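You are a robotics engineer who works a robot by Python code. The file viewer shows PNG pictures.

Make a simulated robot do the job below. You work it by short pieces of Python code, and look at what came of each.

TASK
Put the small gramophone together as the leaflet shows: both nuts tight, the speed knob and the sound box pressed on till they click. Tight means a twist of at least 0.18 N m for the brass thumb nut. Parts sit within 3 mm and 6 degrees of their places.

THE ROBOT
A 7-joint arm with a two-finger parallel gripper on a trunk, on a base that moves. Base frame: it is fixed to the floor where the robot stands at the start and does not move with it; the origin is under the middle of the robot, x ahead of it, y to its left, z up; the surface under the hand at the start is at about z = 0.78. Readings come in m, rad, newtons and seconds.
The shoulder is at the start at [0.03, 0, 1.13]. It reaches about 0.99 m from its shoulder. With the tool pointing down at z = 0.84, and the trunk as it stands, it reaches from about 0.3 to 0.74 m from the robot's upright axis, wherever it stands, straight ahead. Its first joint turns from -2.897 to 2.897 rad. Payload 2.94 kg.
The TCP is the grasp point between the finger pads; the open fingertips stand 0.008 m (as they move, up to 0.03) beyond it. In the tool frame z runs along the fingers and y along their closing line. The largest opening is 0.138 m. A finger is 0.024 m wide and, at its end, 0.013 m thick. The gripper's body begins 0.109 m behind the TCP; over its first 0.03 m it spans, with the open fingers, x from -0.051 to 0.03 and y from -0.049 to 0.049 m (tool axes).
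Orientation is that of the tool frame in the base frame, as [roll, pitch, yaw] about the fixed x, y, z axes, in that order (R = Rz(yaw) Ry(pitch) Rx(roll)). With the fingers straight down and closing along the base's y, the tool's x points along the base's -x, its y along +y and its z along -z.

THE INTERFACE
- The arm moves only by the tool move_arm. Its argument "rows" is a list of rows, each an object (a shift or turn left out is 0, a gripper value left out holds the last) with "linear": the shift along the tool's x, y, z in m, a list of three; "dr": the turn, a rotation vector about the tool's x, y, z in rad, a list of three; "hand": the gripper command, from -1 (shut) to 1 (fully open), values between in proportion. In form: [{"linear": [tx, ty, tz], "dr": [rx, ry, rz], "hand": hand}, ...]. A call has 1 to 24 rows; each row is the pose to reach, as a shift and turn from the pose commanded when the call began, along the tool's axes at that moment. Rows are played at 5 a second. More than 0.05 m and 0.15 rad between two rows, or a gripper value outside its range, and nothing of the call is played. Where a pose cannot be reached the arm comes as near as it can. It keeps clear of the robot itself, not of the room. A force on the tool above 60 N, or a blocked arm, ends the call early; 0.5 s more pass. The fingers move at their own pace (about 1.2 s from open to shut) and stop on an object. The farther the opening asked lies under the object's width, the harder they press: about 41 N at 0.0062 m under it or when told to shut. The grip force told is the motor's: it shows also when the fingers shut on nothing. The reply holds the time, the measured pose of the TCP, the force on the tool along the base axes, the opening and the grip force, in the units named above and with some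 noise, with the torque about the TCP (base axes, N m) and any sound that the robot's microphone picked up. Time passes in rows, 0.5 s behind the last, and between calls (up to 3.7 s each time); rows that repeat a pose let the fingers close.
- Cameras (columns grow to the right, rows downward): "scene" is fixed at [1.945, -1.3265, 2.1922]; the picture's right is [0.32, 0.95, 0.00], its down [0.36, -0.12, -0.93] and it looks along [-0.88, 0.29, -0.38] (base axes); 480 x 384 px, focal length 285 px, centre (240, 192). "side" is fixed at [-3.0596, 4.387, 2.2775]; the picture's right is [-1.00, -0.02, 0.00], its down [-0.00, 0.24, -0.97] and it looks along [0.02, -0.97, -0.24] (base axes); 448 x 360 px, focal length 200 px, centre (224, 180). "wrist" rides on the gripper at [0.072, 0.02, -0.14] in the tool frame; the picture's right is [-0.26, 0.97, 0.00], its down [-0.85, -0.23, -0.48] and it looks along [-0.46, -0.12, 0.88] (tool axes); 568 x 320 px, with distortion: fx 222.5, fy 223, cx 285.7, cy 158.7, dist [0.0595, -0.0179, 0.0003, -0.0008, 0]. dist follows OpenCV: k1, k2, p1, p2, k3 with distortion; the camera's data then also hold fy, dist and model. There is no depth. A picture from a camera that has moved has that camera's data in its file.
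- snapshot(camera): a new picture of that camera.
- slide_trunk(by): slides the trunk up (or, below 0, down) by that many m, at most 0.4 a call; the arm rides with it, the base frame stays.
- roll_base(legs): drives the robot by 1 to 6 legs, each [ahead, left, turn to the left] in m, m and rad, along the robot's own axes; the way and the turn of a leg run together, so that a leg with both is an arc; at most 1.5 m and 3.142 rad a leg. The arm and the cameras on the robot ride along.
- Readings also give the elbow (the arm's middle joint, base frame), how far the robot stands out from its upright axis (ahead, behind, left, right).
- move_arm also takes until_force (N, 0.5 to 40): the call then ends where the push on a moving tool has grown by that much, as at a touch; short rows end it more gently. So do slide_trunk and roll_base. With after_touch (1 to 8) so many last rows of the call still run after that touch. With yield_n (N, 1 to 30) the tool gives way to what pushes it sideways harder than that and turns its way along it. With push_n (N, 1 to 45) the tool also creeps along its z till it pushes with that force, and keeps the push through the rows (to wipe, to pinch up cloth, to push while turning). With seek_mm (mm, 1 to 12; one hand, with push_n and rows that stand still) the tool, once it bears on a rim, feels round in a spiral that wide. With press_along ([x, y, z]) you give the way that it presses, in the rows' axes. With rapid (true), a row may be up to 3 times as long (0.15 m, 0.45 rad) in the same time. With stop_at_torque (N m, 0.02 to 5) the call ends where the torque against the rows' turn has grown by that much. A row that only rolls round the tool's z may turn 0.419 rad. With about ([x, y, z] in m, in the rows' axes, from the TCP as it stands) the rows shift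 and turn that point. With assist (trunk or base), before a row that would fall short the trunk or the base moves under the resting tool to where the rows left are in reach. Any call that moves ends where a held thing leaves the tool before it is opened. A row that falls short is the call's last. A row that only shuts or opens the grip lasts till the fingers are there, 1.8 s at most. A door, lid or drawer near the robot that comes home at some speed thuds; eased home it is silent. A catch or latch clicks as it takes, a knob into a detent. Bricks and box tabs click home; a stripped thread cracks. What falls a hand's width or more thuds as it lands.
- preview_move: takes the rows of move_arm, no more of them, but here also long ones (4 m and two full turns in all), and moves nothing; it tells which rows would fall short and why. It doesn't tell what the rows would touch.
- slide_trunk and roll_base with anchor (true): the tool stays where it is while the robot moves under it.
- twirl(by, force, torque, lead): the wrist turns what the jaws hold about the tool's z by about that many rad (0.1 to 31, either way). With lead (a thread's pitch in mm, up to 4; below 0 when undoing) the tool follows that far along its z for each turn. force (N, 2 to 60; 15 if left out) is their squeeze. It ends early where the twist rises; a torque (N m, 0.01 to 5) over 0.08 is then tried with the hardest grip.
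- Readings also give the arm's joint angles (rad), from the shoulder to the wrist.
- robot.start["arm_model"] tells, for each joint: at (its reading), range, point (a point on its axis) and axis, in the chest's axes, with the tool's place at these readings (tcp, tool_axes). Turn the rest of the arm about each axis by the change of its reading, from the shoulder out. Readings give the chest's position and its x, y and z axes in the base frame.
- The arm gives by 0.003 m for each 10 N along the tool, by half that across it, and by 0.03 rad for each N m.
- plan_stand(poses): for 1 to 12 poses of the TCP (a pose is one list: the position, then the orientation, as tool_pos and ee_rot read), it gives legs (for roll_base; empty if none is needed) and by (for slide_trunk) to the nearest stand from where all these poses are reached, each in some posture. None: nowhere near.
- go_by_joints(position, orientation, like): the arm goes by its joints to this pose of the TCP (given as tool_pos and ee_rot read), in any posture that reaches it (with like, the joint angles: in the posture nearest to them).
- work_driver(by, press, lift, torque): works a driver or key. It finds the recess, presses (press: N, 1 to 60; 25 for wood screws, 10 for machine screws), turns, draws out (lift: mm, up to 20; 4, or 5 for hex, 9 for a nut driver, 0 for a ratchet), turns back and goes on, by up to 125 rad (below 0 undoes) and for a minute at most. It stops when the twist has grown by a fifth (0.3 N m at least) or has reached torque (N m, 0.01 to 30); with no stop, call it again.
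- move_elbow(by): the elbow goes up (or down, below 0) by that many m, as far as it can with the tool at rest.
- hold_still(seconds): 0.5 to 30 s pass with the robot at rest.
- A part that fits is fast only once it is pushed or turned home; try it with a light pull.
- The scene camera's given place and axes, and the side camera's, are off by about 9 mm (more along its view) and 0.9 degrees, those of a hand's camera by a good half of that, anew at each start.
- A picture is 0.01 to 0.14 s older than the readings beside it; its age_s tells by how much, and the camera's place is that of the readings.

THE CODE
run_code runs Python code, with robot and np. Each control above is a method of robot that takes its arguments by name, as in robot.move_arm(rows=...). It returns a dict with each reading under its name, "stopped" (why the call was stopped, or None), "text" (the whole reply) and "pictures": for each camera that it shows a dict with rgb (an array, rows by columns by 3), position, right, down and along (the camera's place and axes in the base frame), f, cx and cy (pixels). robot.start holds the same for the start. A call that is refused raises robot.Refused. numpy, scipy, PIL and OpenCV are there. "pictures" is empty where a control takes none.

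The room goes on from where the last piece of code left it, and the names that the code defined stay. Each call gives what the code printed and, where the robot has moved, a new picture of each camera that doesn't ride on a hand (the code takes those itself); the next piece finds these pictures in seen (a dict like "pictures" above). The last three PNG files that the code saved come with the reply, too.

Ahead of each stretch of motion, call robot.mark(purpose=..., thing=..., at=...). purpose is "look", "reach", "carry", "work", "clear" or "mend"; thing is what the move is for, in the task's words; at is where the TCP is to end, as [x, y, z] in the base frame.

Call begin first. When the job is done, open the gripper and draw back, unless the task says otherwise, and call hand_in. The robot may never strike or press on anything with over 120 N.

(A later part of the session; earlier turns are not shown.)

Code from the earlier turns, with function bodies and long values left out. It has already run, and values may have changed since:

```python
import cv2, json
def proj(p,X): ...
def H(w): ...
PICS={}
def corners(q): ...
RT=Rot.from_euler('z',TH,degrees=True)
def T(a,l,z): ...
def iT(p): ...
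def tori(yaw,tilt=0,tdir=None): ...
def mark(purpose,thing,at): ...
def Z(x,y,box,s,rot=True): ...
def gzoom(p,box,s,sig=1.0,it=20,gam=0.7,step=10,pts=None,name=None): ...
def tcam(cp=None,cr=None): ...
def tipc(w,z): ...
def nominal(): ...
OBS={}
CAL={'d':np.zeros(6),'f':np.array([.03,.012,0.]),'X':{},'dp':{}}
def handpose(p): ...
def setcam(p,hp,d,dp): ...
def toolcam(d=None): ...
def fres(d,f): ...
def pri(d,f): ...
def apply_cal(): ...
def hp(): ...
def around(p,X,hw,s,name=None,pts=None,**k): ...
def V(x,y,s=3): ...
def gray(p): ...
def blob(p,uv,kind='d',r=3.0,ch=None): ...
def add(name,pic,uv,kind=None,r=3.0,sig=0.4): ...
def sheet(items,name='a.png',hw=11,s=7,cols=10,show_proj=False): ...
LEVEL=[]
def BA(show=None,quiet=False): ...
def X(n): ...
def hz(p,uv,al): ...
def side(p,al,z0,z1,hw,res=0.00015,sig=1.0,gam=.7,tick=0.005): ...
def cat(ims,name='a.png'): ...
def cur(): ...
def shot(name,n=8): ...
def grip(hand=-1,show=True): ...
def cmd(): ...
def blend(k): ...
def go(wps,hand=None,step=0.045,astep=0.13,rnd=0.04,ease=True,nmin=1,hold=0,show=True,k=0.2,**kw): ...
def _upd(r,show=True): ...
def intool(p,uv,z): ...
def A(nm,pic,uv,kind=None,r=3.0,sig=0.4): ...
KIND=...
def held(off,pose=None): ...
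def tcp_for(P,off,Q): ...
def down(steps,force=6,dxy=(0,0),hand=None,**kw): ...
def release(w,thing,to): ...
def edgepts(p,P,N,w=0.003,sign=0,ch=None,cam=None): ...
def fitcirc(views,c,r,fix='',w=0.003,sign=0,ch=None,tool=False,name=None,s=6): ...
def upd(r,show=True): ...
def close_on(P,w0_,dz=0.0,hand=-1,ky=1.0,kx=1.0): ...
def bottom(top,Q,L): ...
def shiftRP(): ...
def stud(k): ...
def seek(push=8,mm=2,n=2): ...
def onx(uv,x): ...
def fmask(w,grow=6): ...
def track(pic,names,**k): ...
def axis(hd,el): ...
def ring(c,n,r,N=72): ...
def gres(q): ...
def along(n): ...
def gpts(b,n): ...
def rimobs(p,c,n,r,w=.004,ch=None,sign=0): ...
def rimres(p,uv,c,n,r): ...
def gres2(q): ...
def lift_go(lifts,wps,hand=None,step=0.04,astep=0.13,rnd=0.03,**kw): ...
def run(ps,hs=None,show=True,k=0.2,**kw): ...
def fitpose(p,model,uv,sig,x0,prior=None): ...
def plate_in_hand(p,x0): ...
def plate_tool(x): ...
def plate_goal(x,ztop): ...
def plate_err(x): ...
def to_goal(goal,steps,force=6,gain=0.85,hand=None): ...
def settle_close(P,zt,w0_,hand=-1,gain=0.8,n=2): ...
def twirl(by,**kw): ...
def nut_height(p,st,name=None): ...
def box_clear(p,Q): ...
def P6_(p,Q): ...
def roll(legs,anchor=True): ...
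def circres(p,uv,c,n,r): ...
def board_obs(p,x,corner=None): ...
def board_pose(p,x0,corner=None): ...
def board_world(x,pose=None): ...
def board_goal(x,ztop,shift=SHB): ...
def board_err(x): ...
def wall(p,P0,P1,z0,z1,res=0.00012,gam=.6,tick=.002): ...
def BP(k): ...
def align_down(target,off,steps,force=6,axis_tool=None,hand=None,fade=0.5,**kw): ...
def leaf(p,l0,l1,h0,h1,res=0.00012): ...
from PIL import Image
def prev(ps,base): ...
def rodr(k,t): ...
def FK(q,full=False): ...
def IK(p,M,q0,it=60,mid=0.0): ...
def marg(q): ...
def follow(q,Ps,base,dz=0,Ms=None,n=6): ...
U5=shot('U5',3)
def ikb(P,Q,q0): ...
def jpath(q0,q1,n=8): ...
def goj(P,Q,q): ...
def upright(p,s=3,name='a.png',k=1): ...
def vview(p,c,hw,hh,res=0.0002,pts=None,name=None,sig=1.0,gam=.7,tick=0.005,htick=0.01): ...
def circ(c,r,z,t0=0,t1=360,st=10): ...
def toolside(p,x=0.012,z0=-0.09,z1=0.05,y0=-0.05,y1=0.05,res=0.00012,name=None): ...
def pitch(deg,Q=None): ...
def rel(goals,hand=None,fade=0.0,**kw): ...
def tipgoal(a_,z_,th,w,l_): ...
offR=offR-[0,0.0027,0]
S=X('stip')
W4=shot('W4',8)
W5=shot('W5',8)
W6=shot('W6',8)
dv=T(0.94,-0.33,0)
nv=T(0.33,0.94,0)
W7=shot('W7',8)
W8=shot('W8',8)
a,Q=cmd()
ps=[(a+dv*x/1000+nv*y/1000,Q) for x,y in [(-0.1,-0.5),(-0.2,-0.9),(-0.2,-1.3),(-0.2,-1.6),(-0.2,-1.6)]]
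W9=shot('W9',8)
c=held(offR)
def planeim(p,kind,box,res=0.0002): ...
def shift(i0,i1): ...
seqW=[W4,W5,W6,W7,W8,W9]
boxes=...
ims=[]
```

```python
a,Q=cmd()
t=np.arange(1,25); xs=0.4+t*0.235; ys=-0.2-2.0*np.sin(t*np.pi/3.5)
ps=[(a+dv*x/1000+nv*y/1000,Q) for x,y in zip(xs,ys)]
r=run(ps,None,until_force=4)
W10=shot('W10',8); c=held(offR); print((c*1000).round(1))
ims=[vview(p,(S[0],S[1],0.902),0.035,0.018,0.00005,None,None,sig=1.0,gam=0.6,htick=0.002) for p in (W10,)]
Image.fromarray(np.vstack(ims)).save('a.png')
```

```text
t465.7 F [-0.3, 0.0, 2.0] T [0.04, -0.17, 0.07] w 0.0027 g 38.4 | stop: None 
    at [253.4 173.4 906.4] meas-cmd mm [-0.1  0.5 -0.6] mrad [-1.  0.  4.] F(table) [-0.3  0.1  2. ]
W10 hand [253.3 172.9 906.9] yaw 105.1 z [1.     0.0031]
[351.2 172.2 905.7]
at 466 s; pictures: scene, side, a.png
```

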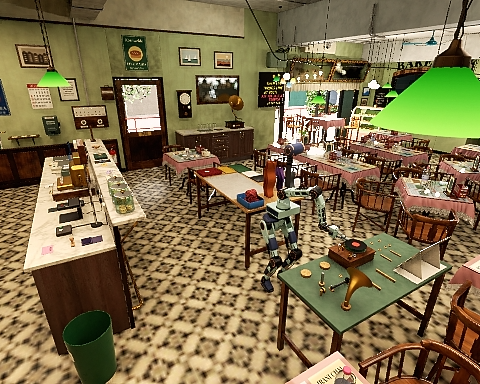

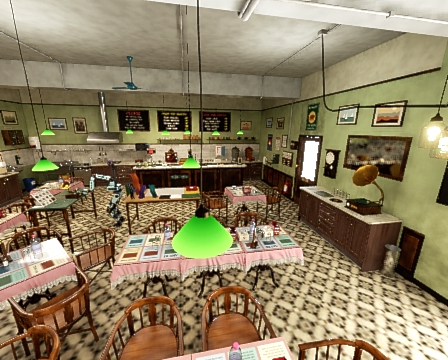

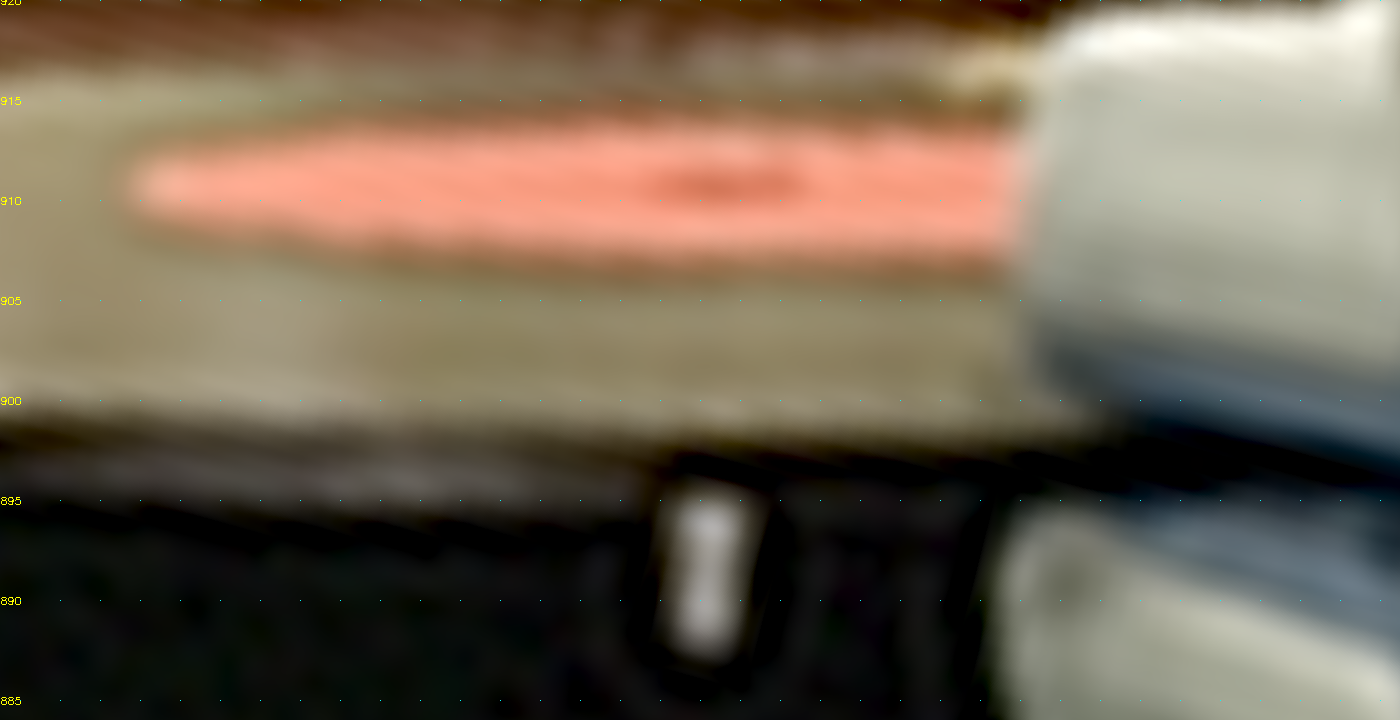

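```python
a,Q=cmd()
ps=[(a+dv*x/1000+nv*y/1000,Q) for x,y in [(-0.6,0.6),(-1.2,1.0),(-1.7,1.0),(-2.2,1.0),(-2.7,1.0),(-3.2,1.0)]]
r=run(ps,None,until_force=4)
print((held(offR)*1000).round(1))
if r['ft_force'][2]>0.6:
    a,Q=cmd()
    r=run([(a,Q)]*2,None,push_n=1.5,seek_mm=4,press_along=[0,-1,0]); print(r['text'][:700])
W11=shot('W11',8); c=held(offR); print((c*1000).round(1))
ims=[vview(p,(S[0],S[1],0.902),0.035,0.018,0.00005,None,None,sig=1.0,gam=0.6,htick=0.002) for p in (W11,)]
Image.fromarray(np.vstack(ims)).save('a.png')
```

```text
t467.1 F [0.5, 1.1, 2.3] T [0.04, -0.23, 0.04] w 0.0027 g 37.7 | stop: None 
    at [251.9 174.  906.4] meas-cmd mm [ 1.2 -1.  -0.4] mrad [ 0. -2. -1.] F(table) [0.7 1.  2.3]
[349.9 173.  905.3]
t483.5 F [-1.6, 0.5, 0.6] T [0.04, -0.07, 0.1] w 0.0027 g 38.0 | stop: None the tool went since the first touch: [-0.0032, 0.0034, -0.0039]
    at [248.7 179.  902.5] meas-cmd mm [-2.3  4.2 -4.3] mrad [  4.  66. -44.] F(table) [ 0.  -0.1  0.9]
t: 483.5
tool_pos: [0.208, 0.225, 0.9025]
ee_rot: [1.633, -0.002, 1.729]
ft_force: [-1.6, 0.5, 0.6]
mean force: [0.03, -0.08, 0.88]
torque: [0.04, -0.07, 0.1]
gripper_width: 0.0027
grip_force: 38.0
joint angles: [-0.208, 1.121, 0.264, 1.887, 0.394, -1.461, 1.299]
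elbow: [-0.0913, 0.0655, 1.251]
joints allow a turn about the tool's z of: [2.967, -6.109]
the tool went since the first touch: [-0.0032, 0.0034, -0.0039]
trunk travel left (down, up): [-0.344, 0.11]
robot x, y, heading: [-0.4256, -0.0894, 0.222]
stands out: [0.714, 0.283, 0.283, 0.283]
chest position: [-0.4236, -0.0881, 1.1241]
chest axes: [[0.9748, 0.2231, 0.0003], [-0.2231, 0.9748, 0.0], [-0.0003, -0.0001, 1.0]]
W11 hand [249.  178.2 903.1] yaw -94.1 z [ 0.9973 -0.0407]
[346.5 173.2 895.5]
at 484 s; pictures: scene, side, a.png
```

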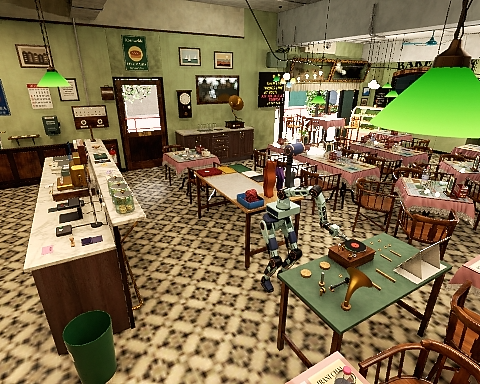

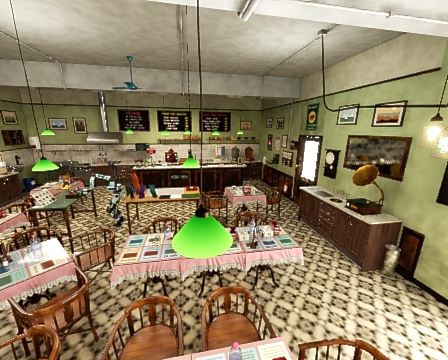

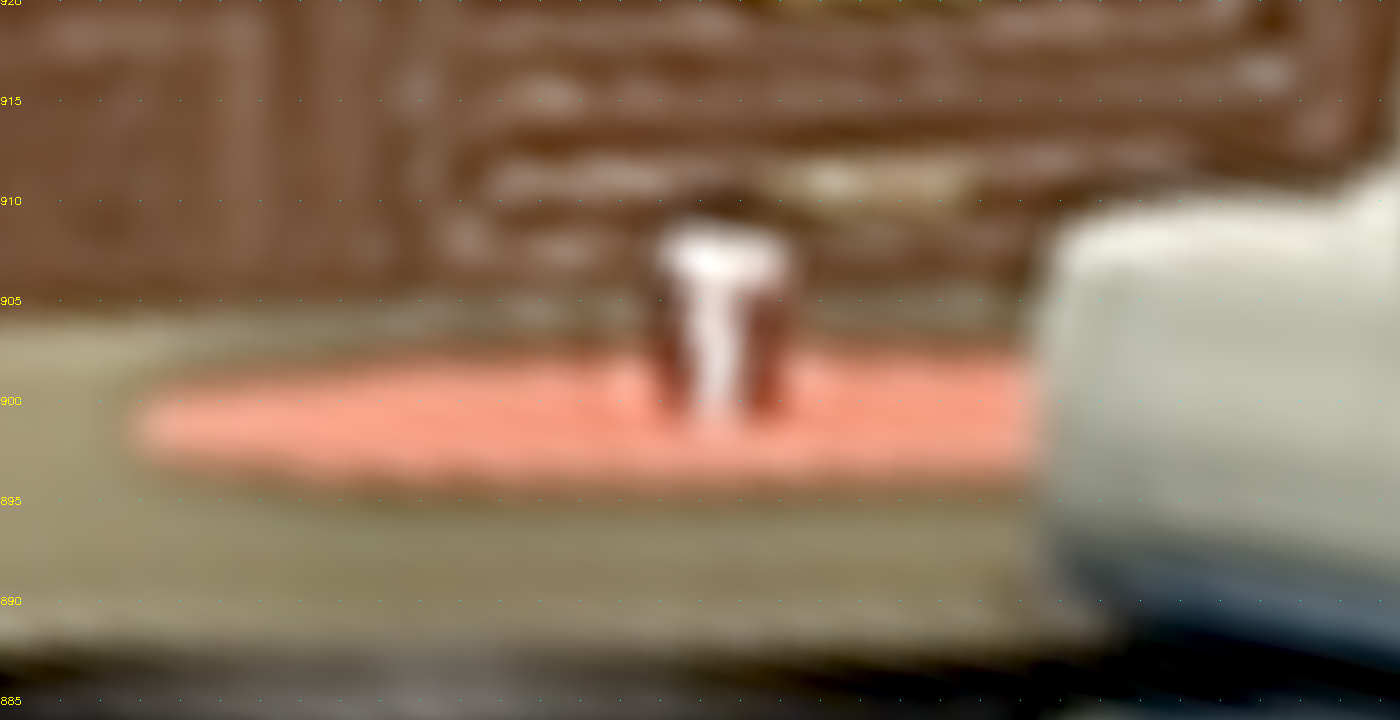

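```python
mark('clear','record',T(0.205,0.18,0.915))
a,Q=cmd(); back=-Q.apply([0,0,1]); back[2]=0; back/=np.linalg.norm(back); up=np.array([0,0,1.])
ps=[(a+up*0.0035,Q),(a+up*0.0036,Q),(a+up*0.0036,Q)]+[(a+up*z/1000+back*x/1000,Q) for x,z in [(3,3.6),(7,3.6),(11,3.6),(15,3.6),(19,3.6),(28,5),(44,12)]]
r=run(ps,[-1,H(0.007),H(0.007)]+[H(0.007)]*7,until_force=8)
W12=shot('W12',8)
c=np.r_[S[:2],0.8875]
pts=circ(c,0.086,c[2]+.0027)+circ(c,0.087,c[2]-.001,70,250)+circ(c,0.087,c[2]-.009,70,250)+[c+[0,0,.003],S]
i1=vview(W12,(S[0],S[1],0.885),0.12,0.04,0.00016,pts,'a.png')
```

```text
t486.8 F [0.6, 0.0, 0.0] T [0.01, 0.01, -0.05] w 0.0071 g 0.0 | stop: None 
    at [206.6 179.5 912.7] meas-cmd mm [ 1.9 -1.4 -1.8] mrad [-4.  0.  8.] F(table) [ 0.6 -0.1  0. ]
W12 hand [206.8 179.6 913.8] yaw -90.5 z [ 0.9974 -0.035 ]
at 487 s; pictures: scene, side, a.png
```

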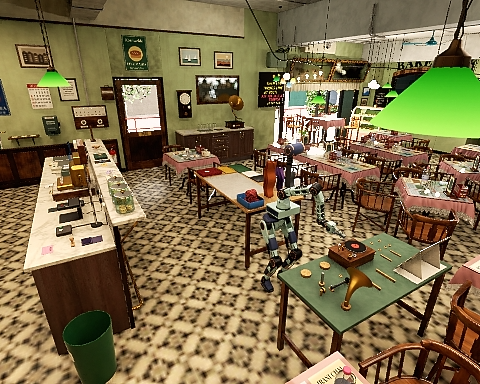

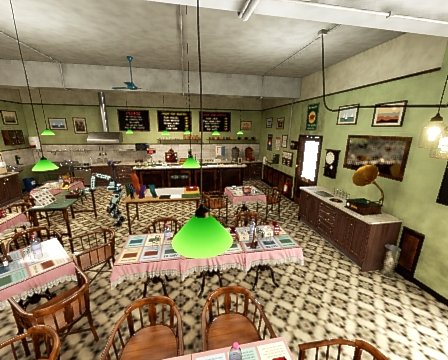

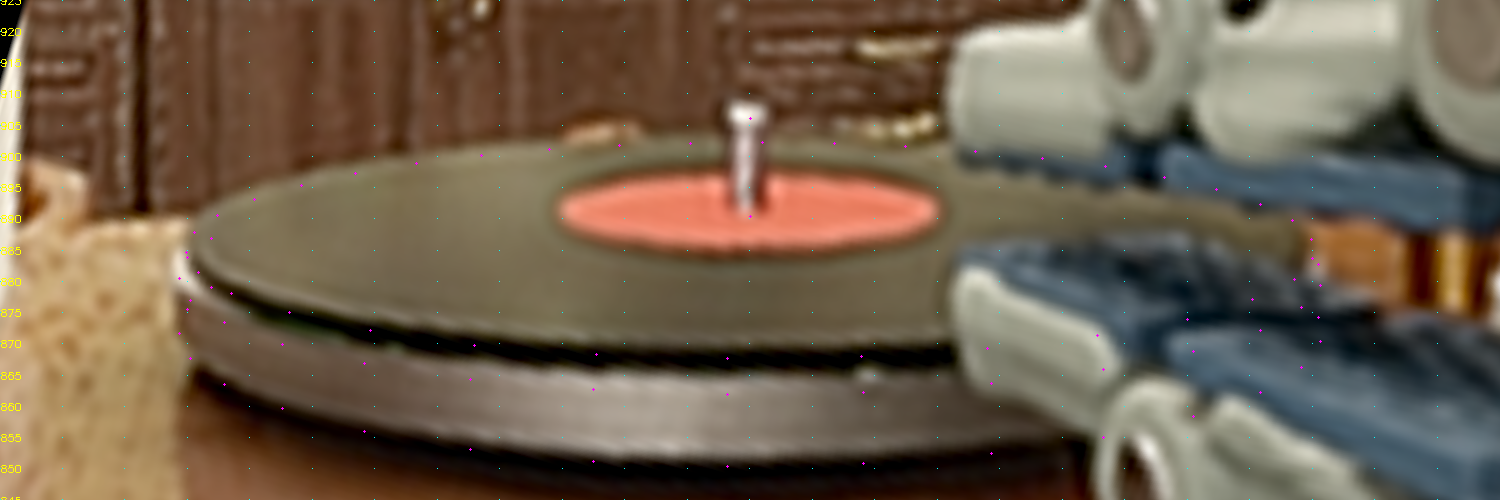

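```python
print(add('sock','U5',proj(U5,CAL['X']['sock'])+[0.5,0.5],None,sig=50)); del OBS['sock']['U5']
def vis(P,margin=8):
    out=[]
    for k,p in PICS.items():
        u=proj(p,T(*P)); d=T(*P)-p['position']
        if np.all(np.isfinite(u)) and d@p['along']>0.3*np.linalg.norm(d) and margin<u[0]<568-margin and margin<u[1]<320-margin and not fmask(p['w'])[int(u[1]),int(u[0])]: out.append((k,round(np.linalg.norm(d),2)))
    return out
for n,P in dict(post=(0.48,-0.32,0.885),hub=(0.55,-0.137,0.815),pin=(0.55,-0.3,0.82),box=(0.545,-0.376,0.82),hstem=(0.707,-0.338,0.82),bell=(0.69,-0.22,0.97)).items(): print(n,vis(P))
ims=[around(PICS[k],(0.54,-0.30,0.82),(60,55),5,None) for k in ('w0','U1','U5')]; cat(ims,'a.png')
ims=[around(PICS[k],(0.54,-0.30,0.82),(60,55),5,None) for k in ('U4','D3','W1')]; cat(ims,'b.png')
```

```text
[392.0038 132.4192]
Traceback (most recent call last):
  File "code160", line 8, in <module>
    for n,P in dict(post=(0.48,-0.32,0.885),hub=(0.55,-0.137,0.815),pin=(0.55,-0.3,0.82),box=(0.545,-0.376,0.82),hstem=(0.707,-0.338,0.82),bell=(0.69,-0.22,0.97)).items(): print(n,vis(P))
                                                                                                                                                                                    ~~~^^^
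  File "code160", line 6, in vis
    if np.all(np.isfinite(u)) and d@p['along']>0.3*np.linalg.norm(d) and margin<u[0]<568-margin and margin<u[1]<320-margin and not fmask(p['w'])[int(u[1]),int(u[0])]: out.append((k,round(np.linalg.norm(d),2)))
                                                                                                                                         ~^^^^^
KeyError: 'w'
at 487 s; pictures: none, as the robot has not moved
```

```python
def vis(P,margin=8):
    out=[]
    for k,p in PICS.items():
        u=proj(p,T(*P)); d=T(*P)-p['position']
        if np.all(np.isfinite(u)) and d@p['along']>0.3*np.linalg.norm(d) and margin<u[0]<568-margin and margin<u[1]<320-margin and not fmask(p.get('w',0.13))[int(u[1]),int(u[0])]: out.append('%s:%.2f'%(k,np.linalg.norm(d)))
    return ' '.join(out)
for n,P in dict(post=(0.48,-0.32,0.885),hub=(0.55,-0.137,0.815),pin=(0.55,-0.3,0.82),box=(0.545,-0.376,0.82),hstem=(0.707,-0.338,0.82),bell=(0.69,-0.22,0.97)).items(): print(n,vis(P))
ims=[around(PICS[k],(0.54,-0.30,0.82),(55,55),5,None) for k in ('w0','U1','U5')]; cat(ims,'a.png')
ims=[around(PICS[k],(0.54,-0.30,0.82),(55,55),5,None) for k in ('U4','D3','W1')]; cat(ims,'b.png')
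```

```text
post w0:0.52 D3:0.49 V3:0.46 V4:0.46 W1:0.42 W2:0.39 W3:0.39
hub w0:0.54 C1:0.50 C2:0.51 E3:0.55 E4:0.54 F3:0.38 F4:0.34 H3:0.44 I3:0.53 I4:0.53 K1:0.47 K2:0.46 K3:0.44 K4:0.44 M3:0.50 M4:0.48 N4:0.47 N5:0.45 N6:0.43 N7:0.43 O3:0.54 P7:0.34 P8:0.34 Q1:0.30 Q5:0.35 Q6:0.34 Q7:0.32 Q8:0.32 Q9:0.45 U1:0.19 U2:0.19 U3:0.43 U4:0.41 U5:0.47 V1:0.53 V2:0.49 V3:0.45 V4:0.46 V5:0.46
pin w0:0.58 C1:0.62 C2:0.63 D3:0.54 H3:0.54 I3:0.66 I4:0.66 K1:0.58 K2:0.58 M3:0.62 N4:0.59 R3:0.60 U3:0.55 U4:0.53 U5:0.57 V1:0.58 W1:0.48 W2:0.46 W3:0.46
box C1:0.68 D3:0.60 H3:0.60 K1:0.64 K2:0.64 M3:0.68 N4:0.66 R3:0.65 U3:0.61 U5:0.63 V1:0.61 W1:0.49 W2:0.46 W3:0.46
hstem w0:0.66 F3:0.60 N4:0.69 Q9:0.66 U5:0.67 V1:0.73 W1:0.64 W2:0.62 W3:0.62
bell w0:0.49 V1:0.68 V2:0.66 V3:0.62 V4:0.63 V5:0.62 V8:0.77 W11:0.75
at 487 s; pictures: a.png, b.png
```

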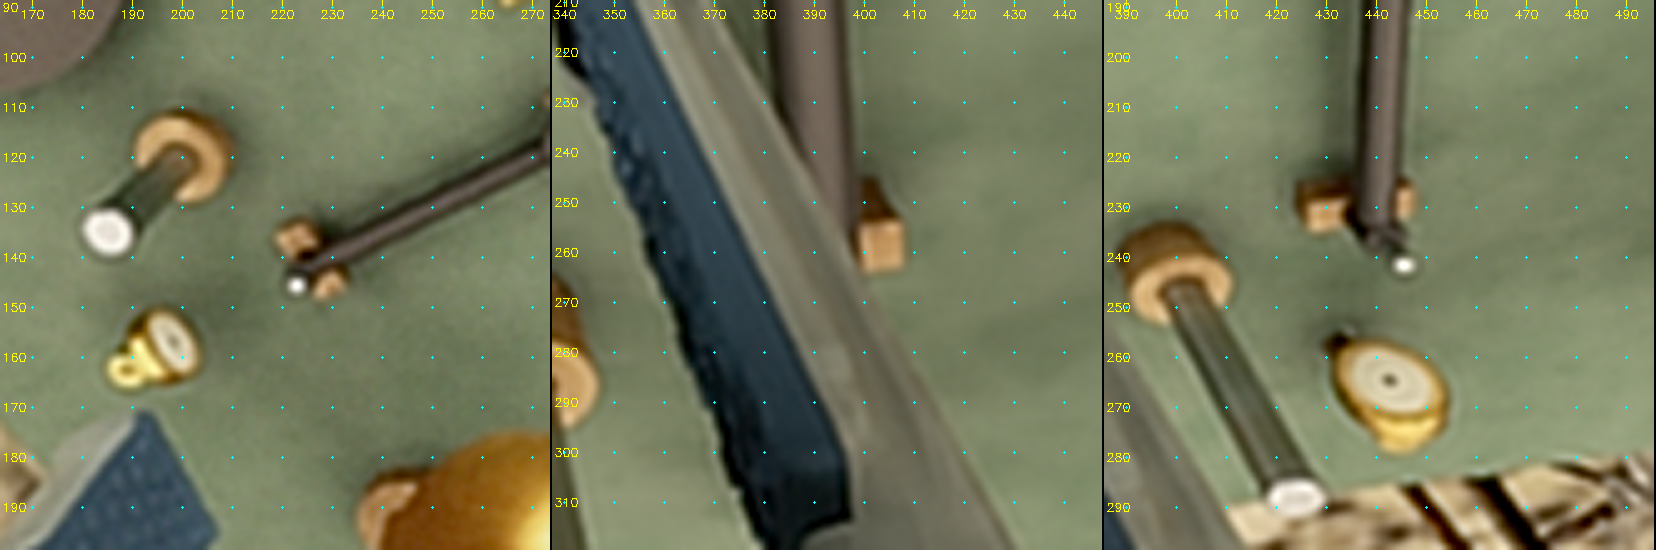

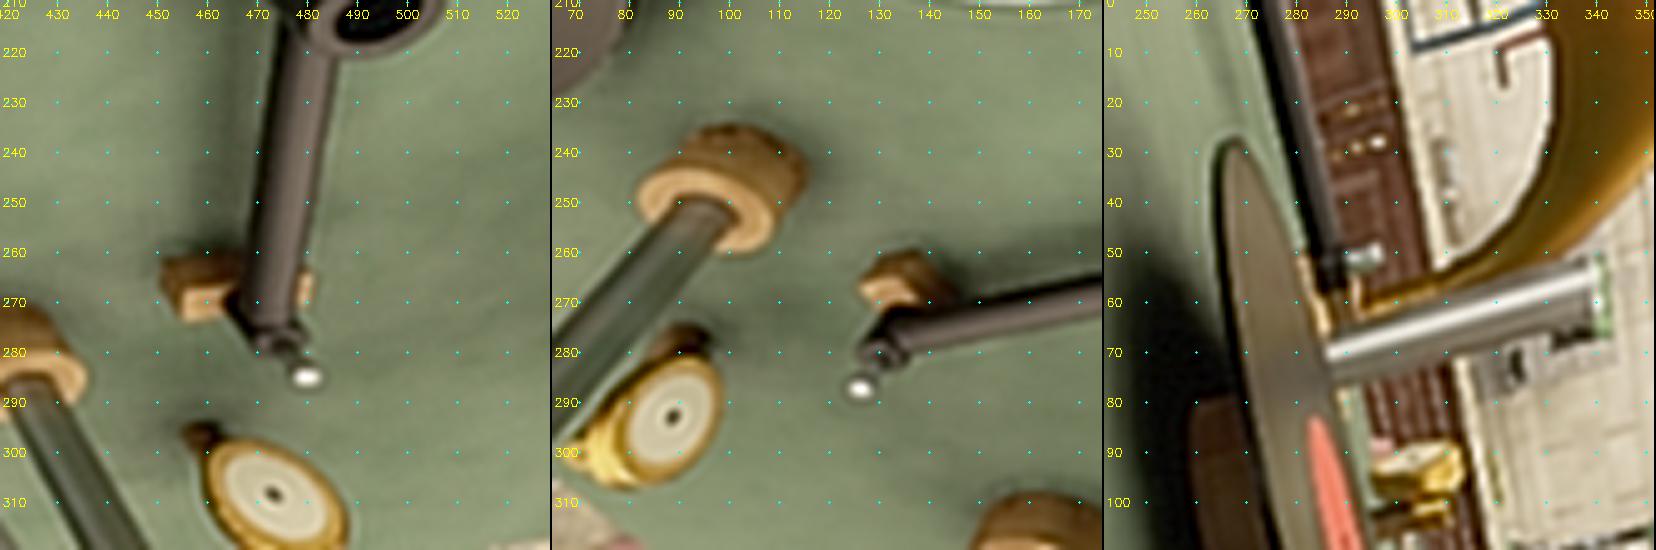

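```python
print(add('ptop','w0',(185.3,135),'b',5),add('ptop','U5',(424,288.3),'b',5.5))
print(add('apin','w0',(223,145.7),'b',2),add('apin','U5',(445.7,241.7),'b',2.2),add('apin','U4',(480,285),'b',2.5),add('apin','D3',(126.3,287.3),'b',2.5))
print(add('sbc','U5',(442.7,264.6),'d',1.5),add('sbc','U4',(473.2,308.4),'d',1.7),add('sbc','D3',(88.8,292.9),'d',1.7),add('sbc','w0',(198.3,156.7),'d',1.3))
add('sock','U5',(392.0,132.2),None,sig=1.0)
BA(show=['ptop','apin','sbc'])
KIND.update(ptop=('b',5),apin=('b',2.3),sbc=('d',1.6))
ims=[]
for k in ['C1','H3','K1','N4','R3','U3','M3']:
    print(k,track(k,['apin','sbc'],show=False))
BA(show=['ptop','apin','sbc'])
P=X('ptop')
ims=[vview(PICS[k],(P[0],P[1],0.85),0.07,0.075,0.0003,[P,X('apin'),X('sbc')]) for k in('W1','W2','V3')]; cat(ims,'a.png')
P=X('sbc')
ims=[vview(PICS[k],(P[0],P[1]-.01,0.815),0.04,0.04,0.00016,[P]) for k in('W1','W2','V1')]; cat(ims,'b.png')
```

```text
[185.1724 135.1065] [423.7973 287.9977]
[222.8616 145.6843] [445.5694 241.5939] [479.875  285.0099] [126.2156 287.3308]
[442.6532 264.5735] [473.2787 308.4365] [ 88.7278 292.9292] [198.2311 156.7969]
cal [  6.53   1.67   6.99   7.52 -12.32   4.29  28.26  11.82   0.89] sd [0.2 0.2 0.3 0.5 0.7 0.6 0.7 0.2 0.2] rms 0.41
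ptop      [ 473.1 -316.7  886.7] sd [1.1 1.7 1.6] w0:0.0 U5:0.0
apin      [ 547.9 -294.6  819.8] sd [1.2 1.3 1.2] w0:0.1 U5:0.1 U4:0.1 D3:0.1
sbc       [ 547.4 -370.7  816.3] sd [1.3 1.6 1.2] U5:0.1 U4:0.1 D3:0.1 w0:0.1
Traceback (most recent call last):
  File "code162", line 9, in <module>
    print(k,track(k,['apin','sbc'],show=False))
            ~~~~~^^^^^^^^^^^^^^^^^^^^^^^^^^^^^
  File "code44", line 17, in track
    return _track(pic,ok,**k)
  File "code23", line 14, in track
    BA(list(show),quiet=True); a,Q=p['hand']; M=(RT.inv()*Q).as_matrix()
       ~~~~^^^^^^
TypeError: 'bool' object is not iterable
at 487 s; pictures: a.png
```

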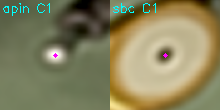

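```python
for k in ['H3','K1','N4','R3','U3','M3']:
    track(k,['apin','sbc'],show=[])
BA(show=['ptop','apin','sbc'])
P=X('ptop')
ims=[vview(PICS[k],(P[0],P[1],0.85),0.07,0.075,0.00027,[P,X('apin'),X('sbc')]) for k in('W1','W2','V3')]; cat(ims,'a.png')
P=X('sbc')
ims=[vview(PICS[k],(P[0],P[1]-.01,0.815),0.04,0.04,0.00015,[P]) for k in('W1','W2','V1')]; cat(ims,'b.png')
```

```text
H3 hand [361.9  93.  919.1] z [ 0.0036 -0.0002] res {'apin': 0.0, 'sbc': 0.1}
K1 hand [363.9 138.2 923.6] z [-0.0022 -0.0001] res {'apin': 0.2, 'sbc': 0.0}
N4 hand [330.7 114.1 948.3] z [-0.0123 -0.0057] res {'apin': 0.2, 'sbc': 0.2}
R3 hand [266.5  81.3 945.4] z [-0.      0.0004] res {'apin': 0.1, 'sbc': 0.1}
U3 hand [322.5  56.4 946.4] z [ 0.0021 -0.0001] res {'apin': 0.1, 'sbc': 0.1}
M3 hand [345.7 173.  925.2] z [-0.0016 -0.0055] res {'apin': 0.1, 'sbc': 0.1}
cal [  6.53   1.65   6.98   7.46 -12.31   4.28  28.26  11.82   0.89] sd [0.2 0.2 0.3 0.5 0.7 0.6 0.7 0.2 0.2] rms 0.40
ptop      [ 473.2 -316.7  886.6] sd [1.1 1.6 1.5] w0:0.0 U5:0.0
apin      [ 547.9 -294.5  819.8] sd [1.  1.1 0.8] w0:0.1 U5:0.1 U4:0.1 D3:0.1 C1:0.2 H3:0.0 K1:0.2 N4:0.2 R3:0.1 U3:0.1 M3:0.1
sbc       [ 547.6 -371.   816.1] sd [1.1 1.3 0.9] U5:0.1 U4:0.1 D3:0.1 w0:0.2 C1:0.0 H3:0.1 K1:0.0 N4:0.2 R3:0.1 U3:0.1 M3:0.1
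at 487 s; pictures: a.png, b.png
```

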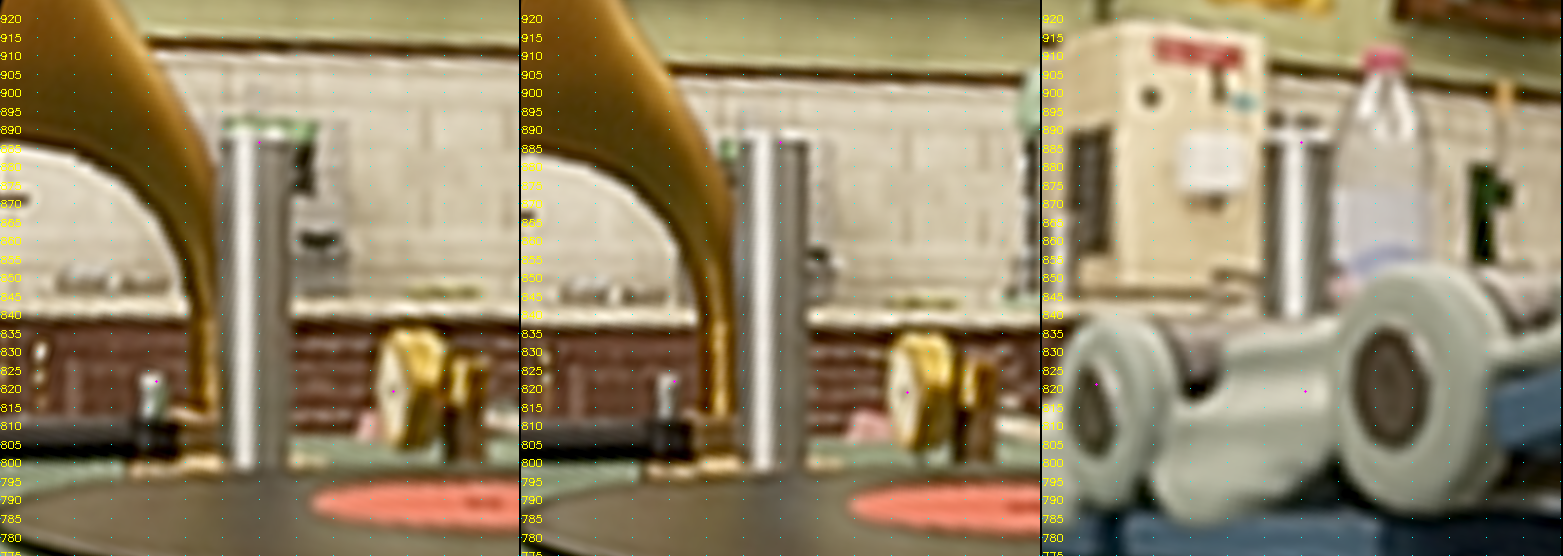

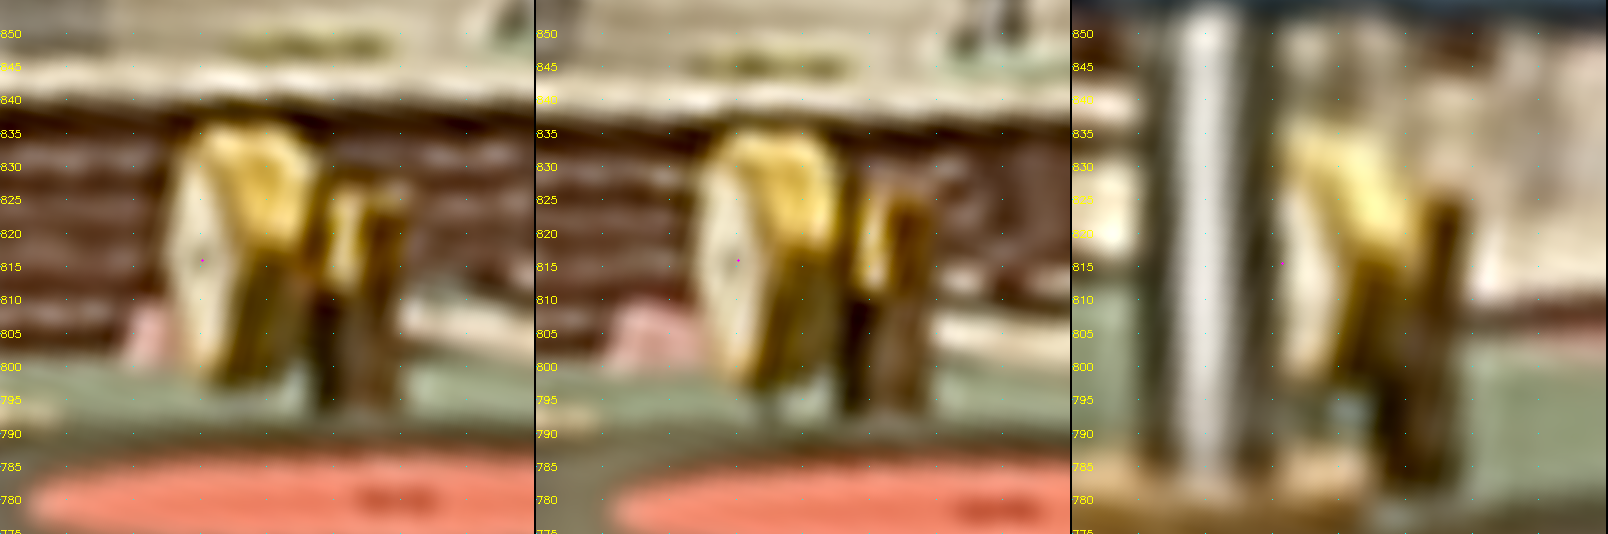

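```python
ims=[around(PICS[k],(0.548,-0.137,0.815),(45,45),6,None) for k in ('U1','Q1','Q8')]; cat(ims,'a.png')
ims=[vview(PICS[k],(0.548,-0.137,0.805),0.04,0.04,0.00015) for k in('V5','V1','V3')]; cat(ims,'b.png')
```

```text
at 487 s; pictures: a.png, b.png
```

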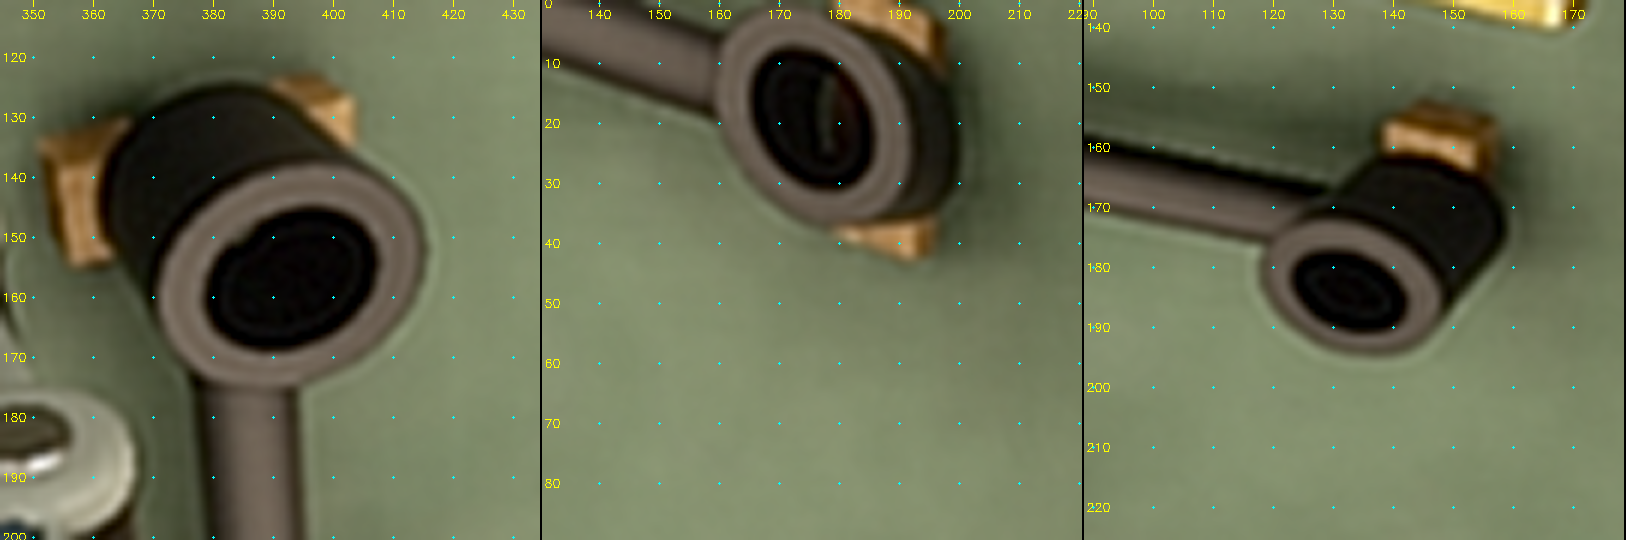

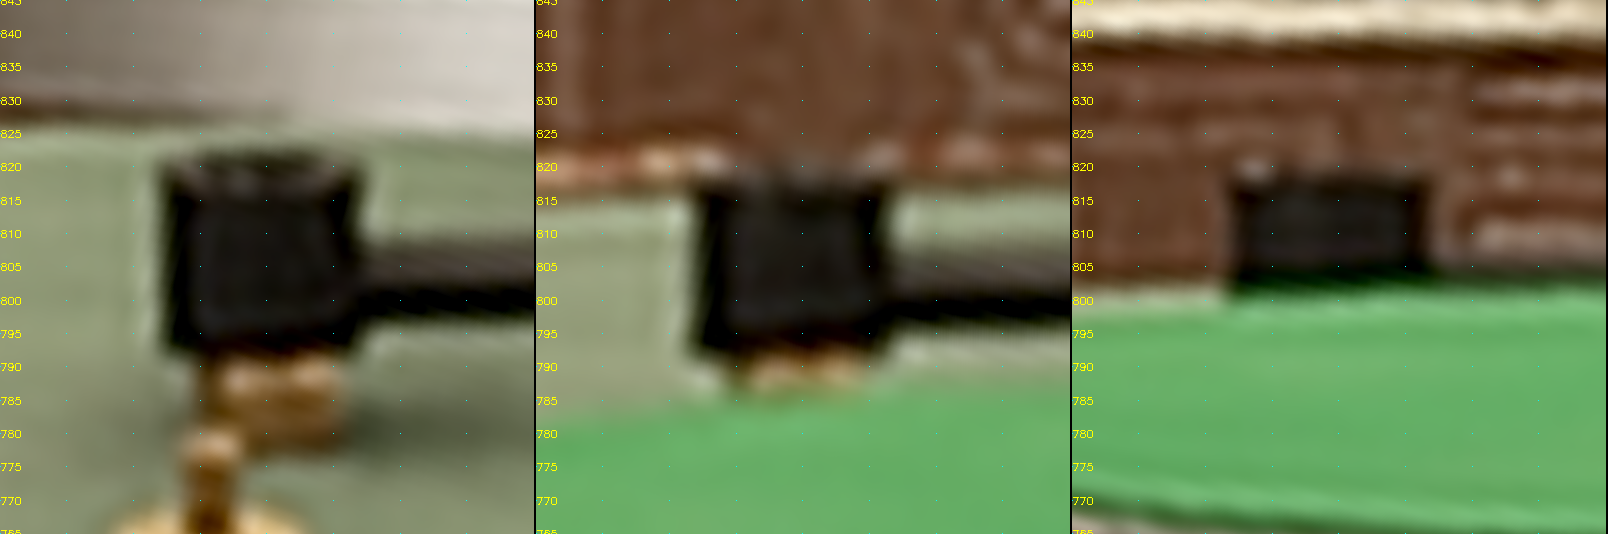

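```python
qh=fitcirc([(PICS[k],0,360) for k in('U1','U2','Q1','Q8','Q5','F3','U4')],(0.548,-0.136,0.819),0.0105,w=0.003,sign=1)
qh2=fitcirc([(PICS[k],-120,20) for k in('U1','U2','Q8','Q5','F3','U4')],qh[:3],0.015,fix='alz',w=0.002,sign=1)
qs=fitcirc([(PICS[k],0,360) for k in('Q8','Q9','S3','U3','U4','U5')],X('sock'),0.0105,w=0.003,sign=1)
for k,uv in dict(U1=None,Q1=None,Q8=None,F3=None,U4=None,U5=None,w0=None,H3=None,K2=None,N4=None).items():
    u=proj(PICS[k],T(*qh[:3]))
    q=fitcirc([(PICS[k],0,360)],qh[:3],qh[3],fix='z',w=0.003,sign=1); add('hub',k,proj(PICS[k],T(*q[:3])),None,sig=0.4)
BA(show=['hub','apin','sock'])
print(vis((0.322,0.011,0.91)))
ims=[around(PICS[k],(0.322,0.011,0.90),(45,45),6,None) for k in ('R4','Q8','U5')]; cat(ims,'a.png')
ims=[vview(PICS[k],(0.322,0.011,0.90),0.035,0.035,0.00015) for k in('W12','V8','R4')]; cat(ims,'b.png')
```

```text
circle [ 548.08 -135.97  819.7    10.06] mad 0.34 1008
circle [ 548.08 -135.97  819.7    15.86] mad 0.32 293
circle [430.82  12.21 901.21   9.9 ] mad 0.23 843
circle [ 548.22 -135.61  819.7    10.29] mad 0.16 144
circle [ 548.16 -135.72  819.7    10.21] mad 0.17 144
circle [ 548.18 -135.79  819.7     9.94] mad 0.25 144
circle [ 547.96 -136.08  819.7     9.84] mad 0.43 144
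circle [ 547.97 -136.2   819.7     9.8 ] mad 0.31 144
circle [ 547.71 -136.17  819.7     9.81] mad 0.32 144
circle [ 547.61 -136.6   819.7     9.62] mad 0.36 144
circle [ 548.19 -136.7   819.7     9.74] mad 0.42 144
circle [ 548.57 -136.52  819.7     9.73] mad 0.48 144
circle [ 547.72 -135.9   819.7     9.69] mad 0.31 144
cal [  6.51   1.64   6.95   7.37 -12.17   4.25  28.24  11.81   0.89] sd [0.2 0.2 0.3 0.5 0.7 0.6 0.7 0.2 0.2] rms 0.40
hub       [ 547.9 -135.9  819.8] sd [0.5 0.5 0.6] U1:0.2 Q1:0.1 Q8:0.1 F3:0.0 U4:0.1 U5:0.1 w0:0.3 H3:0.3 K2:0.1 N4:0.2
apin      [ 548.  -294.5  819.7] sd [1.  1.1 0.8] w0:0.1 U5:0.0 U4:0.1 D3:0.1 C1:0.2 H3:0.1 K1:0.2 N4:0.2 R3:0.1 U3:0.1 M3:0.1
sock      [430.8  12.1 900.5] sd [0.4 0.4 0.6] Q8:0.7 Q9:0.3 R3:0.2 S3:0.7 U3:0.2 U4:0.6 U5:0.5
C1:0.26 C2:0.26 D3:0.18 F3:0.19 F4:0.15 H3:0.18 I3:0.30 I4:0.30 K1:0.21 K2:0.21 M3:0.24 M4:0.22 P4:0.12 P5:0.12 P6:0.11 P7:0.11 P8:0.11 P9:0.18 S3:0.21 S4:0.20 U5:0.26
at 487 s; pictures: a.png, b.png
```

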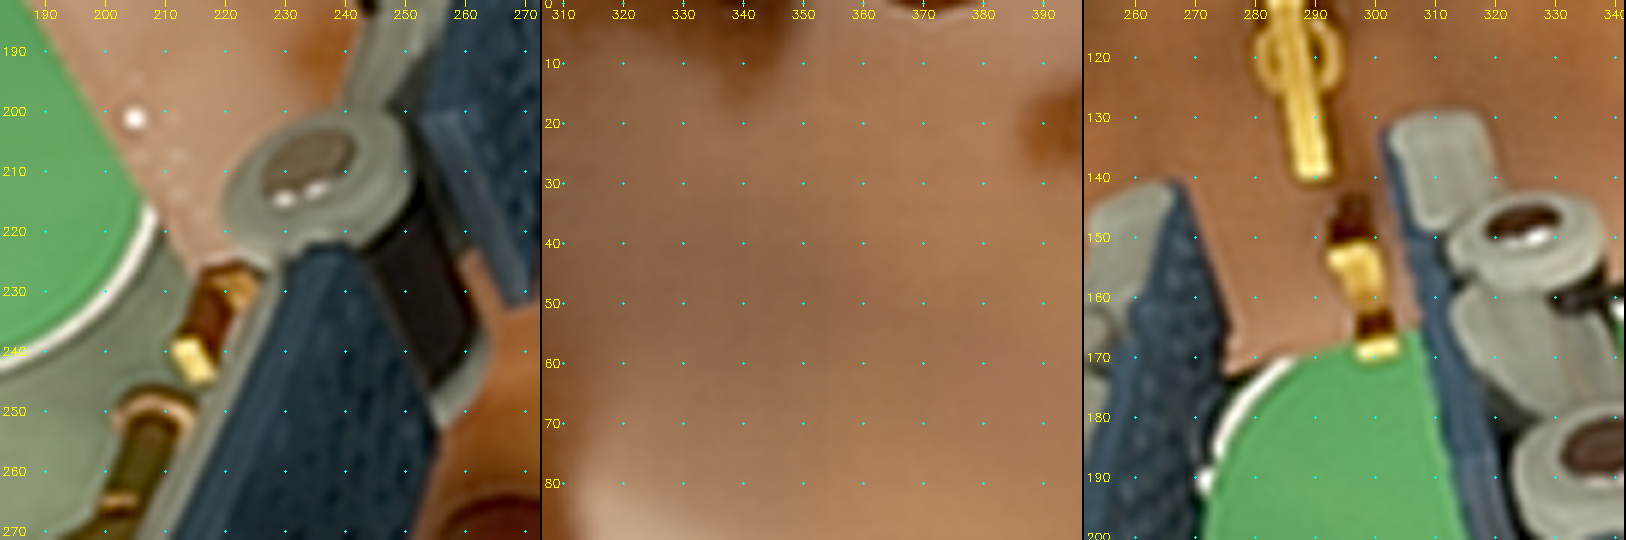

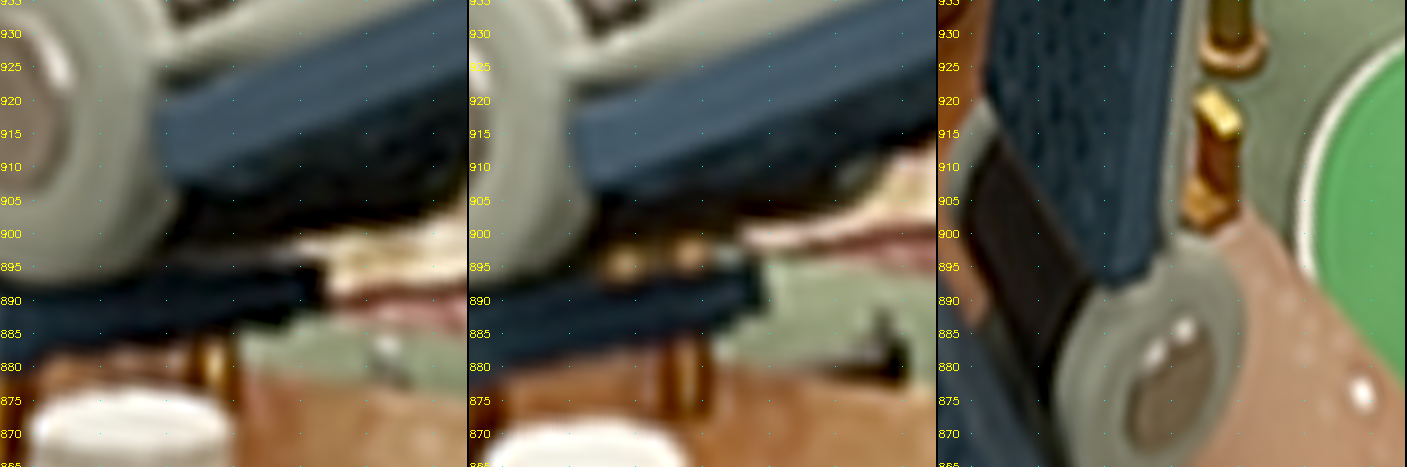

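```python
ims=[around(PICS[k],(0.322,0.011,0.905),(40,40),5,None) for k in ('D3','H3','S3','P7')]; cat(ims,'a.png')
ims=[vview(PICS[k],(0.70,-0.27,0.92),0.14,0.16,0.0005,None,None,tick=0.02,htick=0.02) for k in('V1','V2','W1')]; cat(ims,'b.png')
```

```text
at 487 s; pictures: a.png, b.png
```

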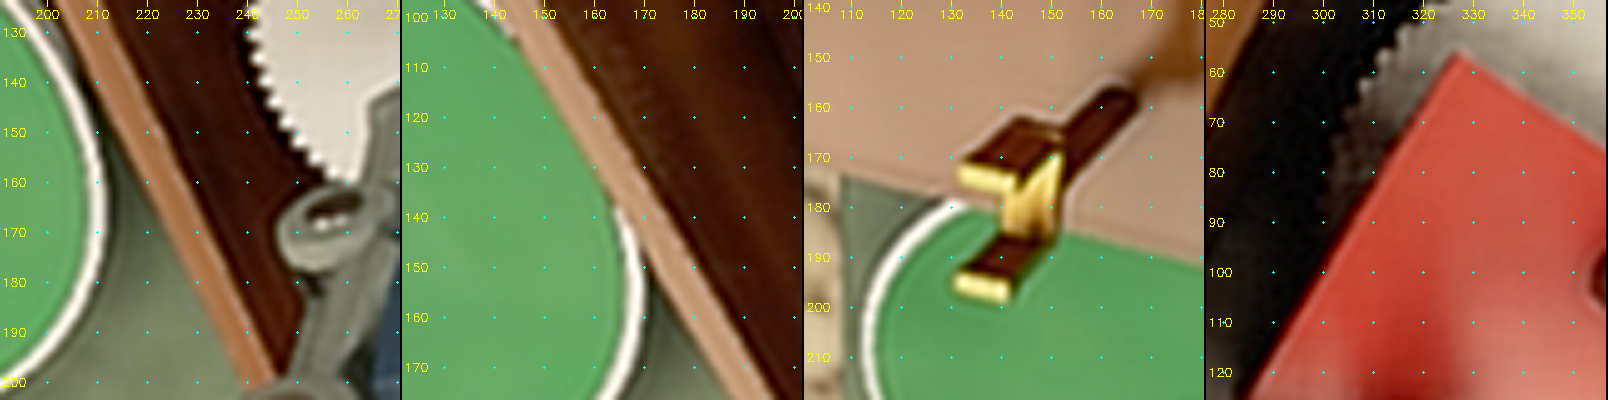

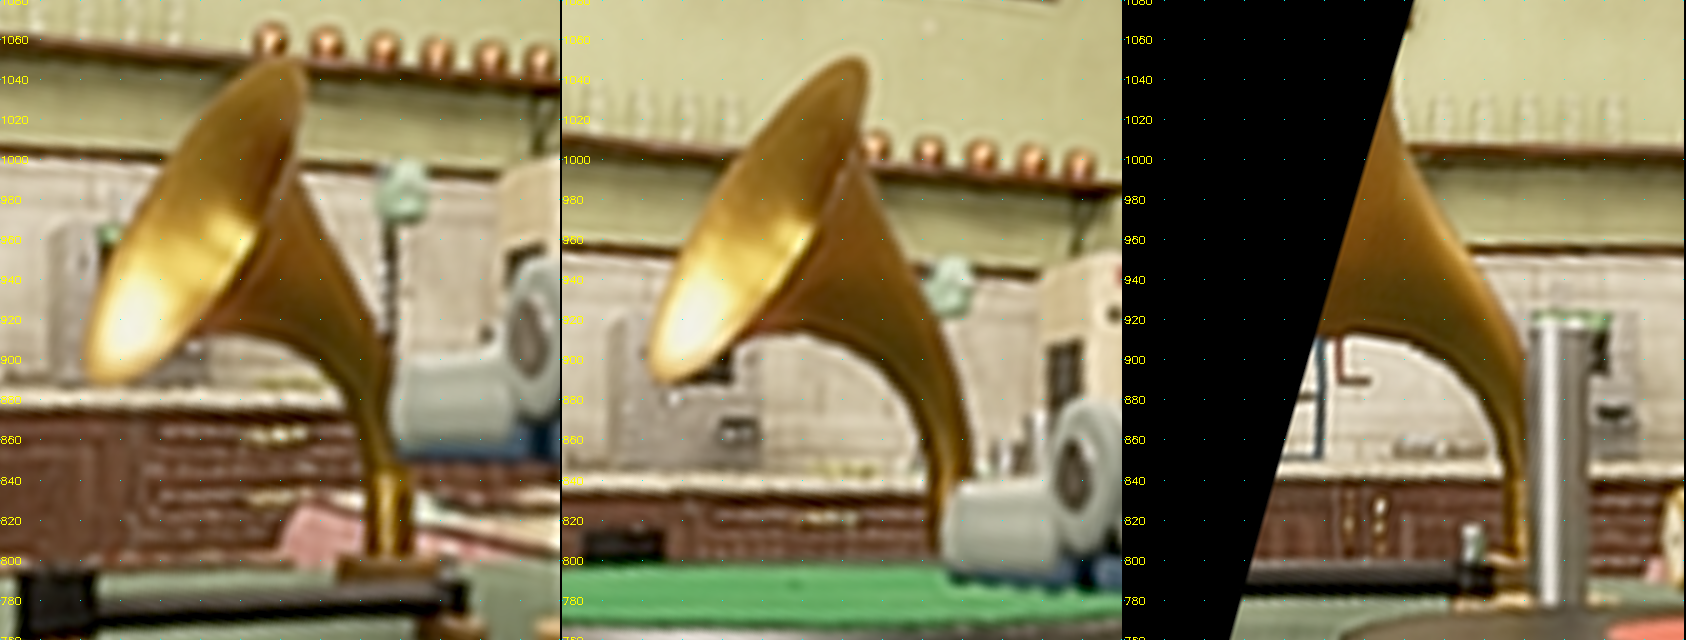

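```python
print(add('fkL','S3',(137,174.2),'b',4),add('fkR','S3',(136.2,195.8),'b',4))
print(add('fkR','U5',(300.3,168.2),'b',3),add('fkL','U5',(295.5,153),None,sig=0.8))
print(add('fkL','U4',(301,203.6),'b',3.5),add('fkR','U4',(307,223),'b',3.5),add('fkR','R4',(214.5,241),'b',3.5))
LEVEL.append(['fkL','fkR'])
BA(show=['fkL','fkR'])
ims=[around(PICS[k],(0.707,-0.338,0.82),(40,40),5,None) for k in ('w0','F3','U5','Q9')]; cat(ims,'a.png')
ims=[around(PICS[k],(0.69,-0.24,0.95),(70,70),4,None) for k in ('w0','V1','V8')]; cat(ims,'b.png')
```

```text
[136.2626 174.3214] [136.408  196.1044]
[300.4464 168.6841] [295.5 153. ]
[301.8294 203.5062] [306.7479 222.994 ] [214.5795 241.2299]
cal [  6.52   1.62   6.94   7.34 -12.2    4.22  28.24  11.82   0.89] sd [0.2 0.2 0.3 0.5 0.7 0.6 0.7 0.2 0.2] rms 0.41
fkL       [323.2  21.7 913. ] sd [0.3 0.5 0.6] S3:0.5 U5:0.3 U4:0.8
fkR       [323.3   0.6 912.9] sd [0.3 0.5 0.5] S3:0.5 U5:0.1 U4:0.6 R4:0.3
at 487 s; pictures: a.png, b.png
```

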